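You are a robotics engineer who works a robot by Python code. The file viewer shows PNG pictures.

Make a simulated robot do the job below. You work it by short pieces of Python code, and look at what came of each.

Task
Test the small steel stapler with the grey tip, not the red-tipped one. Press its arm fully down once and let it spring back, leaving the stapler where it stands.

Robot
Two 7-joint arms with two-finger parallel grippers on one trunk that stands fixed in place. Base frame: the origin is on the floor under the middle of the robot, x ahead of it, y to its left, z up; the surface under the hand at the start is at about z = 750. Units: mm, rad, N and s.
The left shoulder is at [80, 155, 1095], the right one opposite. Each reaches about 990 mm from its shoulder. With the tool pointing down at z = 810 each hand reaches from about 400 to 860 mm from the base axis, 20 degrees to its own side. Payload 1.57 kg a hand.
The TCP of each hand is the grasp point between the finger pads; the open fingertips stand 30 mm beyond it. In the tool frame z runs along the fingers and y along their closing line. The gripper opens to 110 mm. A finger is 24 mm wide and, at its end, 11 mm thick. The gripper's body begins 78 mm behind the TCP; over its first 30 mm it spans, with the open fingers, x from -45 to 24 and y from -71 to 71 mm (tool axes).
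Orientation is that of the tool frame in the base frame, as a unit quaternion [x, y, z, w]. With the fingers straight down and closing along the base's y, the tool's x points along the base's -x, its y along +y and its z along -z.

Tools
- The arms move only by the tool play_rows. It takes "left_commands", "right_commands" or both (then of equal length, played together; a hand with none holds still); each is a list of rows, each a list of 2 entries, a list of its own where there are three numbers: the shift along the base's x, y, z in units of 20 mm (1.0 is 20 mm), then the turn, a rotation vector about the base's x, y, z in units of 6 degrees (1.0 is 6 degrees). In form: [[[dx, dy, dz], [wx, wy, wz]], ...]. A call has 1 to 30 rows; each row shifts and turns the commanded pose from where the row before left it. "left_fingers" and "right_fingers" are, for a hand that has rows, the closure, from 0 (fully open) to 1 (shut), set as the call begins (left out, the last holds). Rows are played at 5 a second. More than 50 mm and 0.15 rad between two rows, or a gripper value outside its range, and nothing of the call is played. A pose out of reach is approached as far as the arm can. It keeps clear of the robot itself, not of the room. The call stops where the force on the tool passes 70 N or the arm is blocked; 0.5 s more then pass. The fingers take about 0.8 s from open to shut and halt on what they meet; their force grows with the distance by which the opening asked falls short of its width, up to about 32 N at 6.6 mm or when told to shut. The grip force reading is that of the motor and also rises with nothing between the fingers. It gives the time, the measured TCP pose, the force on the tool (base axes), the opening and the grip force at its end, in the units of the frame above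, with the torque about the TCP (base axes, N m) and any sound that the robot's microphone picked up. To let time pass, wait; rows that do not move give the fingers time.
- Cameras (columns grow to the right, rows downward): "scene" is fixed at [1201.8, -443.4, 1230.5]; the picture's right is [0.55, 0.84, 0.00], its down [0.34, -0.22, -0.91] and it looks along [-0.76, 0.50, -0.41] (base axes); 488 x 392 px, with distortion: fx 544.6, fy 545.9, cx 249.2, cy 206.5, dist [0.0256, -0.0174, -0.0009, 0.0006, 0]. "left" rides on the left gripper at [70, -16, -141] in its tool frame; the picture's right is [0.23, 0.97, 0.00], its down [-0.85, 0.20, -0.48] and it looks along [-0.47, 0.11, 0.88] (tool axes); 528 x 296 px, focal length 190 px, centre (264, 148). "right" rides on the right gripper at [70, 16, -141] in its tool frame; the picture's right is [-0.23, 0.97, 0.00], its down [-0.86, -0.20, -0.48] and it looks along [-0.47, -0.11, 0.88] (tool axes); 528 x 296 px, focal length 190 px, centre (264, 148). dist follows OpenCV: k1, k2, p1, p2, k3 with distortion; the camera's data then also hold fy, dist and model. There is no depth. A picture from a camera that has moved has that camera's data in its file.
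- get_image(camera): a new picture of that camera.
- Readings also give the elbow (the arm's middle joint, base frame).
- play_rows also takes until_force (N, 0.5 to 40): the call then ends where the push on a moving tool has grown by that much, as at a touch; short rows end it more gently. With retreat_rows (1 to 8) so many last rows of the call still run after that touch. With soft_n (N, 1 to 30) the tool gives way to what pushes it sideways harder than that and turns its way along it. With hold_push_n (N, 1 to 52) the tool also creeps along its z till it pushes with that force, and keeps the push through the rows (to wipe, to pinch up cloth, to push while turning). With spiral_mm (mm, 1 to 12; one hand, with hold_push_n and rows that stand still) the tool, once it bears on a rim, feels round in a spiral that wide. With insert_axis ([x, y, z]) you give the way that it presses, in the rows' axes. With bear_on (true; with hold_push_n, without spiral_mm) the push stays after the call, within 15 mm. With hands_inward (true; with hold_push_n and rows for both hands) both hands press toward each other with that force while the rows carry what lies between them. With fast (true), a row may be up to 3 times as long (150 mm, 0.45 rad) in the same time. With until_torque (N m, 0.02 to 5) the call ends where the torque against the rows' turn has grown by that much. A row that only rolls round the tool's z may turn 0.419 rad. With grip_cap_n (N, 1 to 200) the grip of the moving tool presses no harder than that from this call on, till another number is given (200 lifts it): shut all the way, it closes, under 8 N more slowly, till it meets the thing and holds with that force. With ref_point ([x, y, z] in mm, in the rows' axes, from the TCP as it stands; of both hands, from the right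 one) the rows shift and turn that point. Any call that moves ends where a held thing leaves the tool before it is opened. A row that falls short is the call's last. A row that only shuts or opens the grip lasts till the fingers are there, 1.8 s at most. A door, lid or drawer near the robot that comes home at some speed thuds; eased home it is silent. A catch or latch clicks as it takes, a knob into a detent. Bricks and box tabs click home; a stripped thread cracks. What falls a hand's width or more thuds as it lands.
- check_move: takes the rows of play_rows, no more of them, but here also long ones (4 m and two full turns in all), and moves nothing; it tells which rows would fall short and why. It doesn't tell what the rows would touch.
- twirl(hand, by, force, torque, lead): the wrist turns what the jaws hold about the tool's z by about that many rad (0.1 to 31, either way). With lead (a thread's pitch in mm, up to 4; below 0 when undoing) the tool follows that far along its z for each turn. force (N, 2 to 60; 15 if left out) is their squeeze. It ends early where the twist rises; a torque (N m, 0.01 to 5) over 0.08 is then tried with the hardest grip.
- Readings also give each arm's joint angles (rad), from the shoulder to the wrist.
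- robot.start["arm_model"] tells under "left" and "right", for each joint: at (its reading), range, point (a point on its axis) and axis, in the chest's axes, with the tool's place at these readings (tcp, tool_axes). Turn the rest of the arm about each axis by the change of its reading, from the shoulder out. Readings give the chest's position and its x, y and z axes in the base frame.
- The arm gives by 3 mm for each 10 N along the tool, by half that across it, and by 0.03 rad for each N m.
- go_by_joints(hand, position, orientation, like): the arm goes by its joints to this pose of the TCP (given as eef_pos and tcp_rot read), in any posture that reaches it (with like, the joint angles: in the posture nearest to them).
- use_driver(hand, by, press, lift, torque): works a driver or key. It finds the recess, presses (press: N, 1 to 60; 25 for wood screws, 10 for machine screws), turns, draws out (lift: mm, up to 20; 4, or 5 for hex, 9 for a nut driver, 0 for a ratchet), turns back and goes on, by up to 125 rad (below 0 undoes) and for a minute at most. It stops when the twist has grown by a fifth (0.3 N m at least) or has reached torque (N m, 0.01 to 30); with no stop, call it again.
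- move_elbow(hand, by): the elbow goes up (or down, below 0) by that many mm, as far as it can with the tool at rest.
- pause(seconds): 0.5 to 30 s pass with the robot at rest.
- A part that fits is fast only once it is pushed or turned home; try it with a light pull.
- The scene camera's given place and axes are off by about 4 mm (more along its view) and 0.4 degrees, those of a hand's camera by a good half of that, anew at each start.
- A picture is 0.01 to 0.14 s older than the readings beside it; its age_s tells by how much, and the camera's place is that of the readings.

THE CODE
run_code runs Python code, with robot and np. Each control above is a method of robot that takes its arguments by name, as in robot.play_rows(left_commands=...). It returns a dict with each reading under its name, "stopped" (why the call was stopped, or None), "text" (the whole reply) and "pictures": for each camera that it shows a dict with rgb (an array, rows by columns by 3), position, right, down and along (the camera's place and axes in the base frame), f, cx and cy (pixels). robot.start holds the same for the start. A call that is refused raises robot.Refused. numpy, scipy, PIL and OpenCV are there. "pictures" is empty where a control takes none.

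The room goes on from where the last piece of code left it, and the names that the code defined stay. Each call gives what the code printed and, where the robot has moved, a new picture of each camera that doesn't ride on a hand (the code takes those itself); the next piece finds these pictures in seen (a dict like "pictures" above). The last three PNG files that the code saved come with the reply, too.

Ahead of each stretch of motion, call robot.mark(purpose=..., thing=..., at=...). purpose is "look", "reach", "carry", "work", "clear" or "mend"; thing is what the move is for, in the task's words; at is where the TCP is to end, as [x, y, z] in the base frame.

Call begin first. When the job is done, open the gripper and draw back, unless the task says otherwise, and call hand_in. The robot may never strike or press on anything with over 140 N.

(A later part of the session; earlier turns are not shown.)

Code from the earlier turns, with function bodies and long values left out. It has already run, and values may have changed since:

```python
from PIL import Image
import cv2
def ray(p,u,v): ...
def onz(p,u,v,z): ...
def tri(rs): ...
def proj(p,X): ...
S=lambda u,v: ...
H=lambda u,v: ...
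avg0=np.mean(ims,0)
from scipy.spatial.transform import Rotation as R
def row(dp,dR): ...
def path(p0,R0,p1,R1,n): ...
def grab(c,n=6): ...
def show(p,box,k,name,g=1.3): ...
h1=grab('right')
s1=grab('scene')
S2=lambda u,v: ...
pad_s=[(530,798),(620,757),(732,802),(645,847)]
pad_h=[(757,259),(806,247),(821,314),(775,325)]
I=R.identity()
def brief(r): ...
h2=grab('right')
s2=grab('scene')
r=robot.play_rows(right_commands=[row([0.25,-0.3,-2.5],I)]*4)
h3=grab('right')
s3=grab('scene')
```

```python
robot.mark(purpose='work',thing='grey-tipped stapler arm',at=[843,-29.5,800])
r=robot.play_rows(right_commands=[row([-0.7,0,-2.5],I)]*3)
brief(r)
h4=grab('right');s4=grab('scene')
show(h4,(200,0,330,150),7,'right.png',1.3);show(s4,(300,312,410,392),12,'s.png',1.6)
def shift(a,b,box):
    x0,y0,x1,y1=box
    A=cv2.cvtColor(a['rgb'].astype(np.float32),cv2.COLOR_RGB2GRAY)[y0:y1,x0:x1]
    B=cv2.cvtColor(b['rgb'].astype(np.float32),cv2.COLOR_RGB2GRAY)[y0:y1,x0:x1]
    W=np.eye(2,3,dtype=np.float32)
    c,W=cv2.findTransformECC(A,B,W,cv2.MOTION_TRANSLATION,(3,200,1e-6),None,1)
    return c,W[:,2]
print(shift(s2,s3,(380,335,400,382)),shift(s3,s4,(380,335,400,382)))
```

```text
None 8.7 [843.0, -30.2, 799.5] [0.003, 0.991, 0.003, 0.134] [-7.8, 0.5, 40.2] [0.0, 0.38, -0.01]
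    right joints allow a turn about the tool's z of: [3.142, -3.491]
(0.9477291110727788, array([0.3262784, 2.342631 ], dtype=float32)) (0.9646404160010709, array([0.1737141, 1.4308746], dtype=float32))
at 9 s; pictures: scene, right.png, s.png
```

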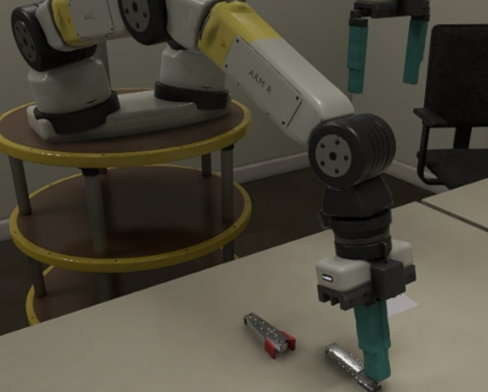

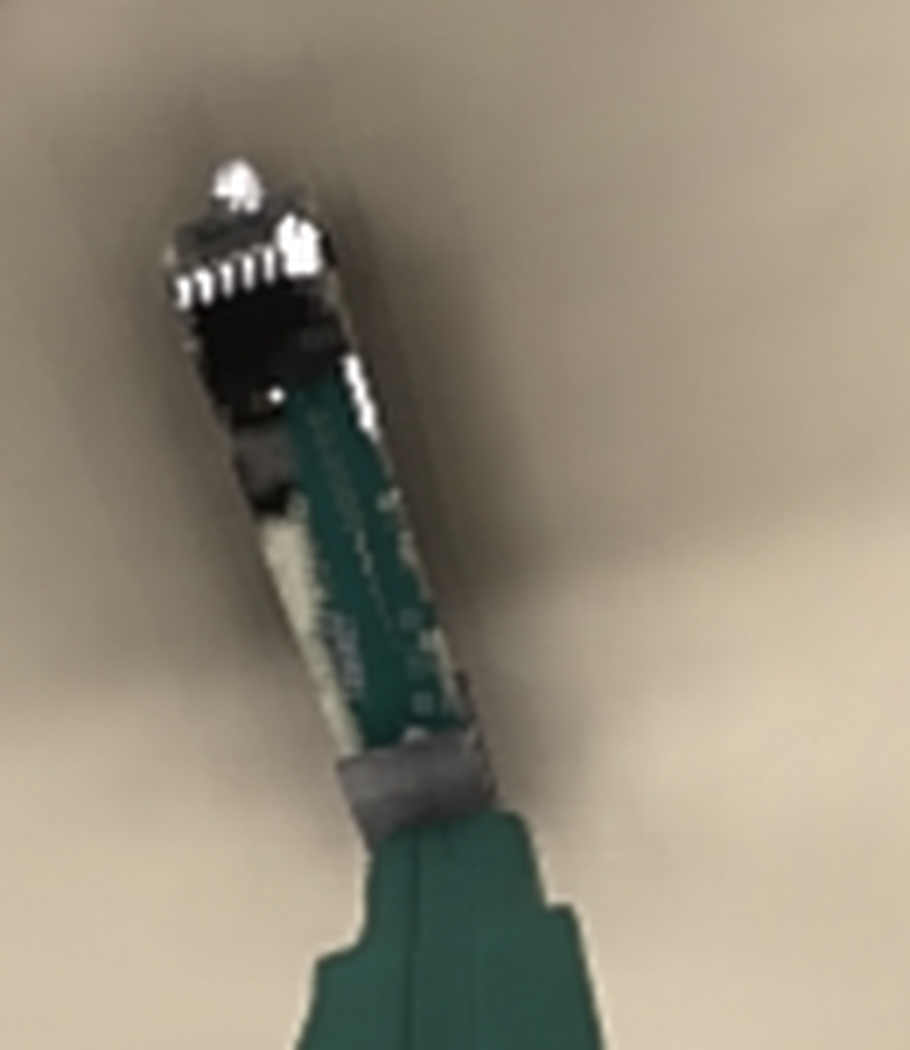

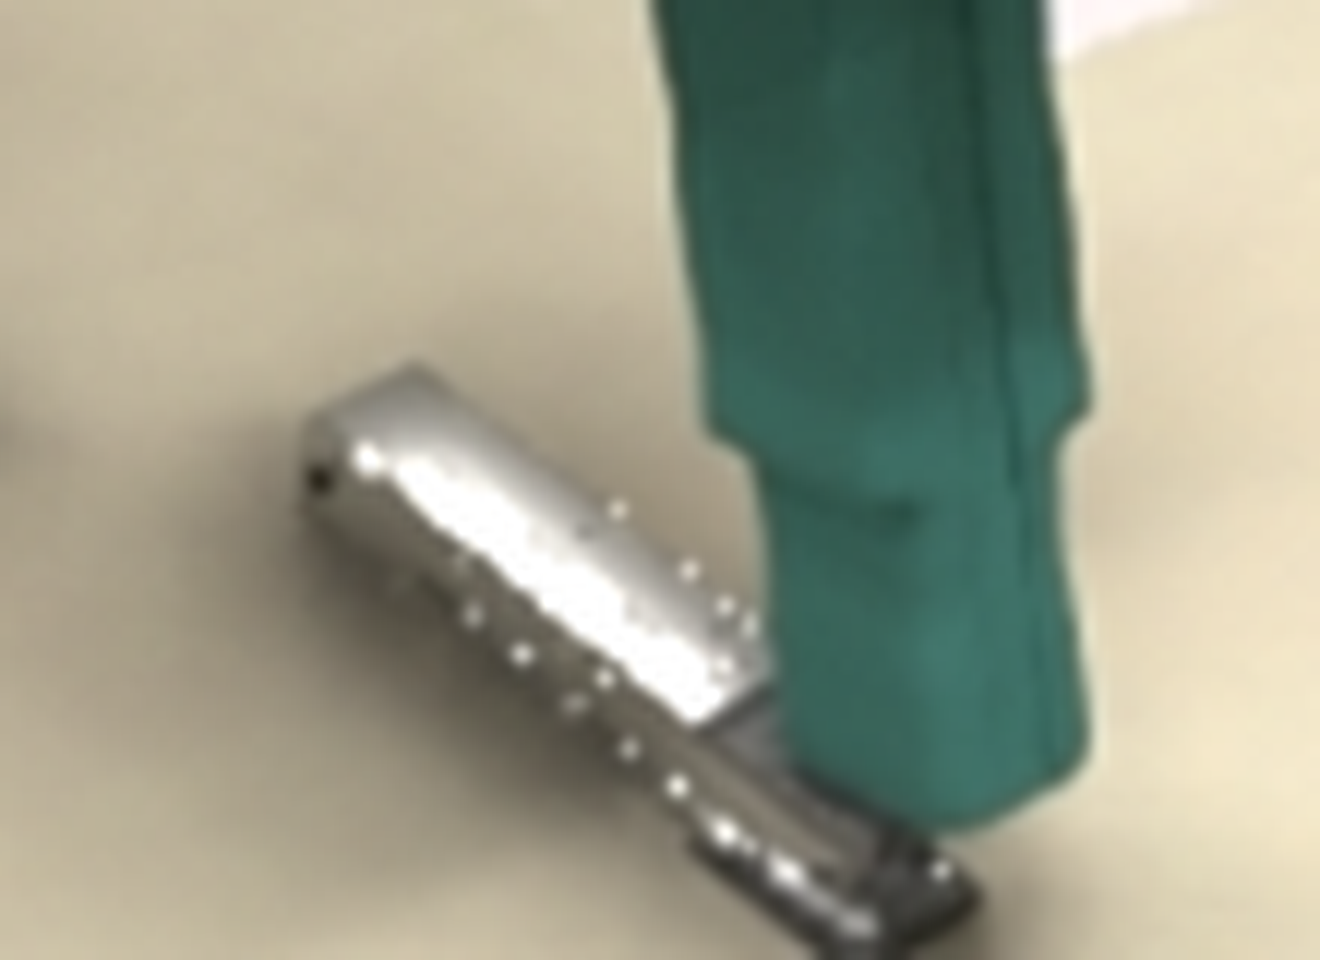

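```python
robot.mark(purpose='work',thing='grey-tipped stapler arm',at=[843,-30,798])
r=robot.play_rows(right_commands=[row([-0.5,0,-2.5],I)]*3)
brief(r)
h5=grab('right');s5=grab('scene')
show(h5,(200,0,330,150),7,'right.png',1.3);show(s5,(300,312,410,392),12,'s.png',1.6)
print(shift(s4,s5,(380,335,400,382)))
```

```text
None 9.6 [843.1, -30.1, 799.4] [0.003, 0.99, 0.001, 0.138] [-5.6, -0.6, 49.7] [-0.04, 0.35, 0.06]
    right joints allow a turn about the tool's z of: [3.142, -3.491]
(0.9932034127903799, array([0.11928026, 0.11167705], dtype=float32))
at 10 s; pictures: scene, right.png, s.png
```

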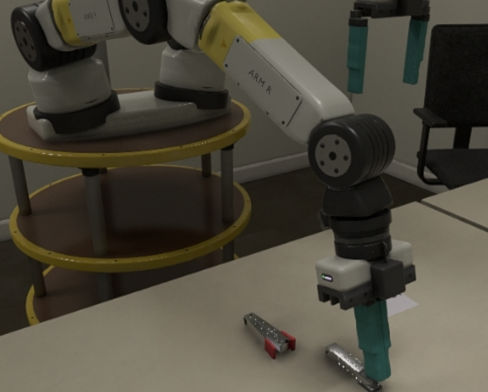

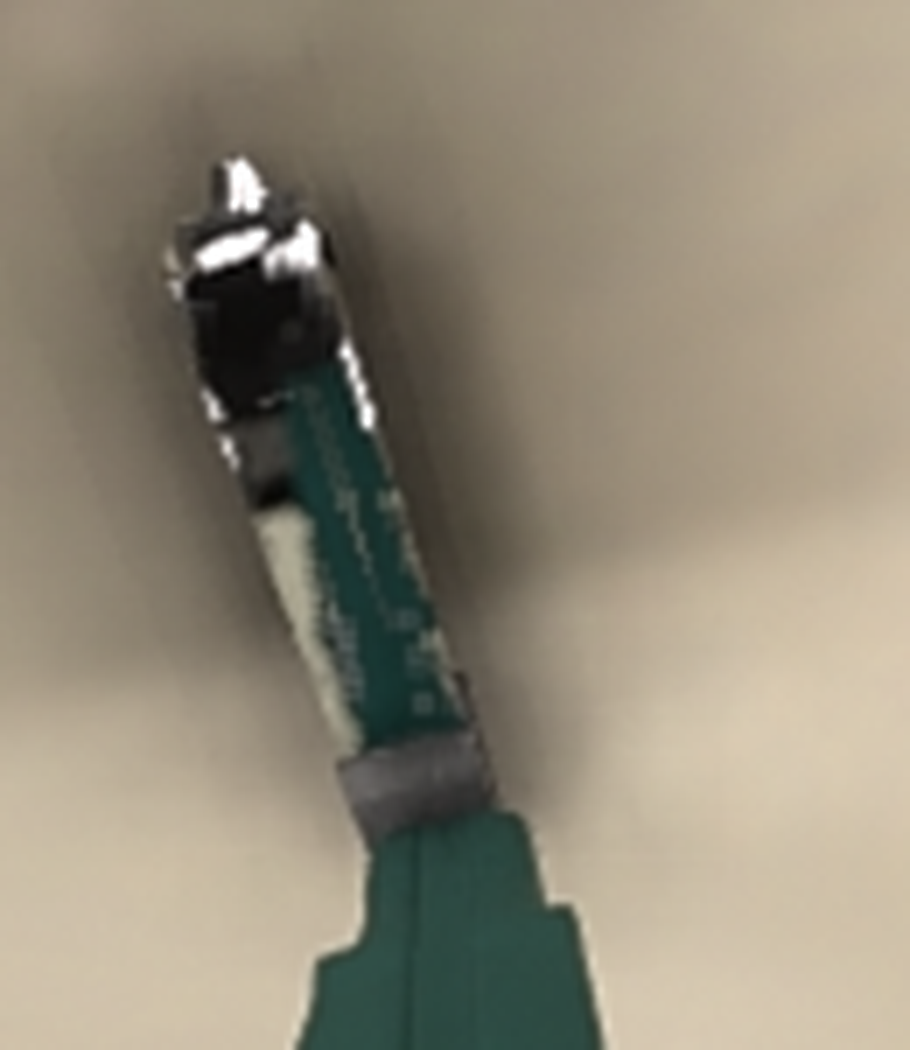

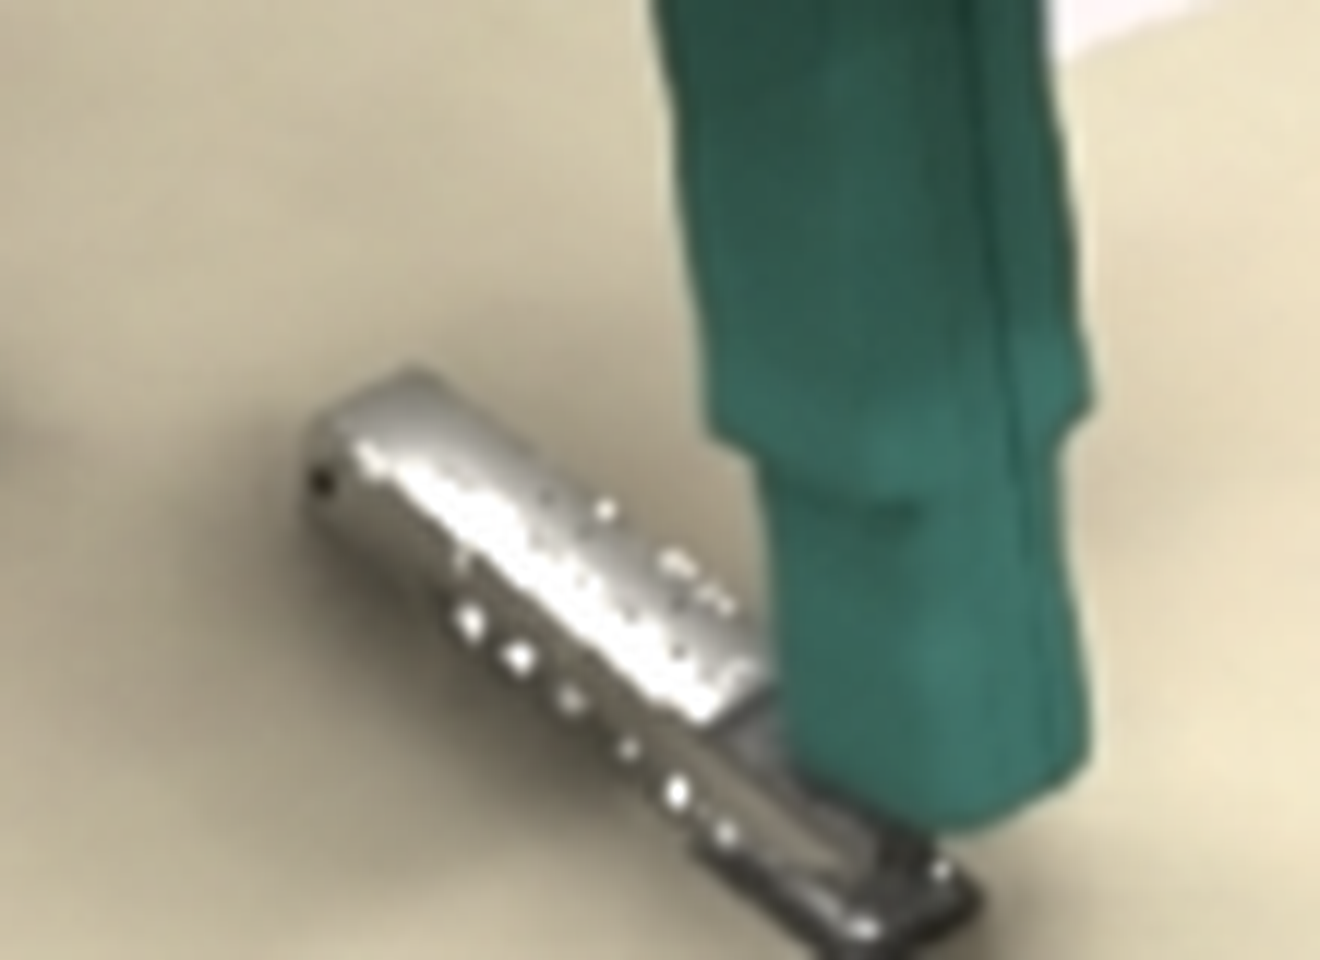

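```python
robot.mark(purpose='clear',thing='grey-tipped stapler',at=[838,-31,835])
rows=[row([0.8,0.3,-0+8.3],I)]*3+[row([-0.9,0,7],I)]*3+[row([0,0,18],I)]
r=robot.play_rows(right_commands=rows)
brief(r)
pc=np.array(r['right_eef_pos']);Rc=R.from_quat(r['right_tcp_rot'])
goal=np.array([770,-75,960.])
robot.mark(purpose='clear',thing='grey-tipped stapler',at=[float(x) for x in goal])
r=robot.play_rows(right_commands=path(pc,Rc,goal,Rc,6),right_fingers=0.0)
brief(r);print(r['right_finger_gap'])
s6=grab('scene');h6=grab('right')
a=np.concatenate([avg0[300:392,230:420],s6['rgb'][300:392,230:420]],0)
Image.fromarray(np.clip(a*1.3,0,255).astype(np.uint8)).resize((190*7,184*7),Image.LANCZOS).save('s.png')
show(h6,(0,0,528,296),3,'right.png',1.1)
print(shift({'rgb':avg0},s6,(315,335,390,392)),shift({'rgb':avg0},s6,(235,305,305,365)))
```

```text
None 11.5 [837.4, -28.7, 834.2] [0.002, 0.991, 0.0, 0.131] [-0.6, 0.4, 0.6] [-0.01, 0.0, -0.02]
    right joints allow a turn about the tool's z of: [3.142, -3.491]
None 13.2 [769.7, -73.9, 960.6] [0.002, 0.991, 0.0, 0.133] [0.2, -0.3, -0.1] [0.02, -0.02, -0.03]
    right joints allow a turn about the tool's z of: [3.491, -3.665]
110.1
(0.8892775034075888, array([0.4934769, 0.358307 ], dtype=float32)) (0.9410923405178828, array([-0.15810728, -0.2340897 ], dtype=float32))
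at 13 s; pictures: scene, s.png, right.png
```

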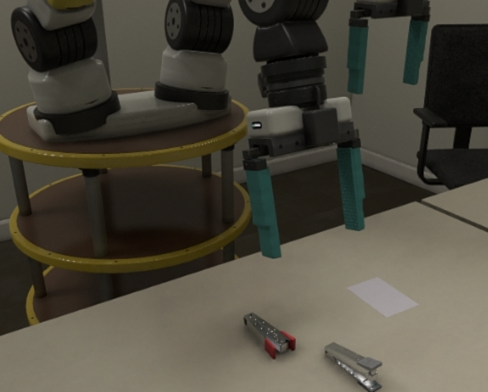

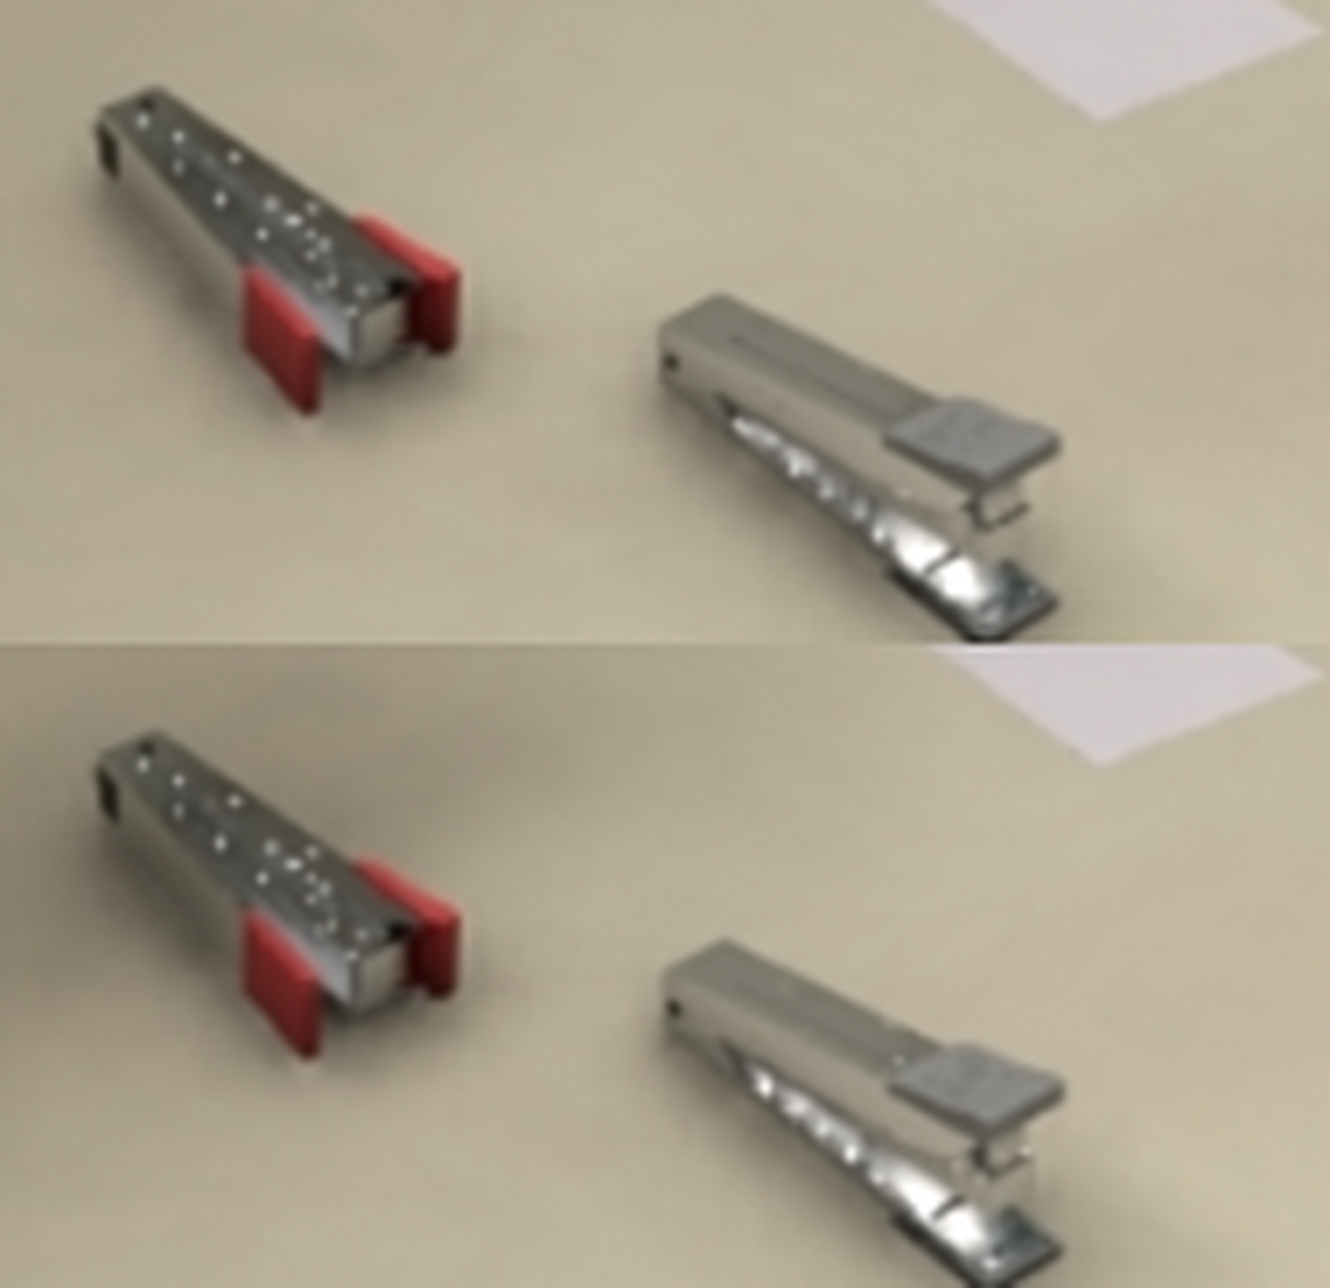

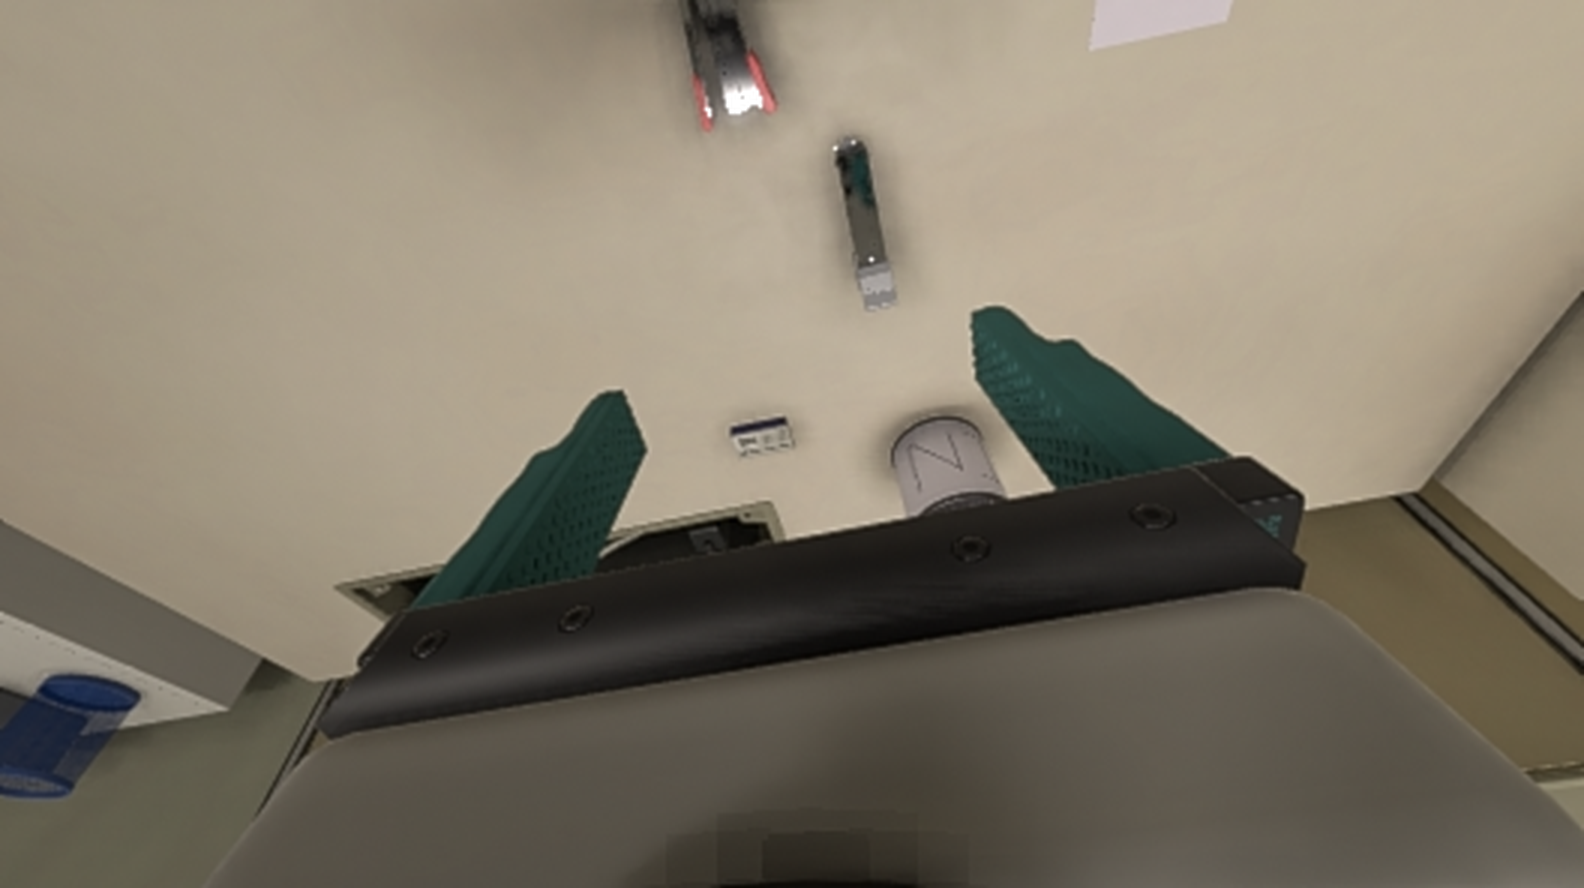

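Request:
hand_in()

```text
Handed in.
```

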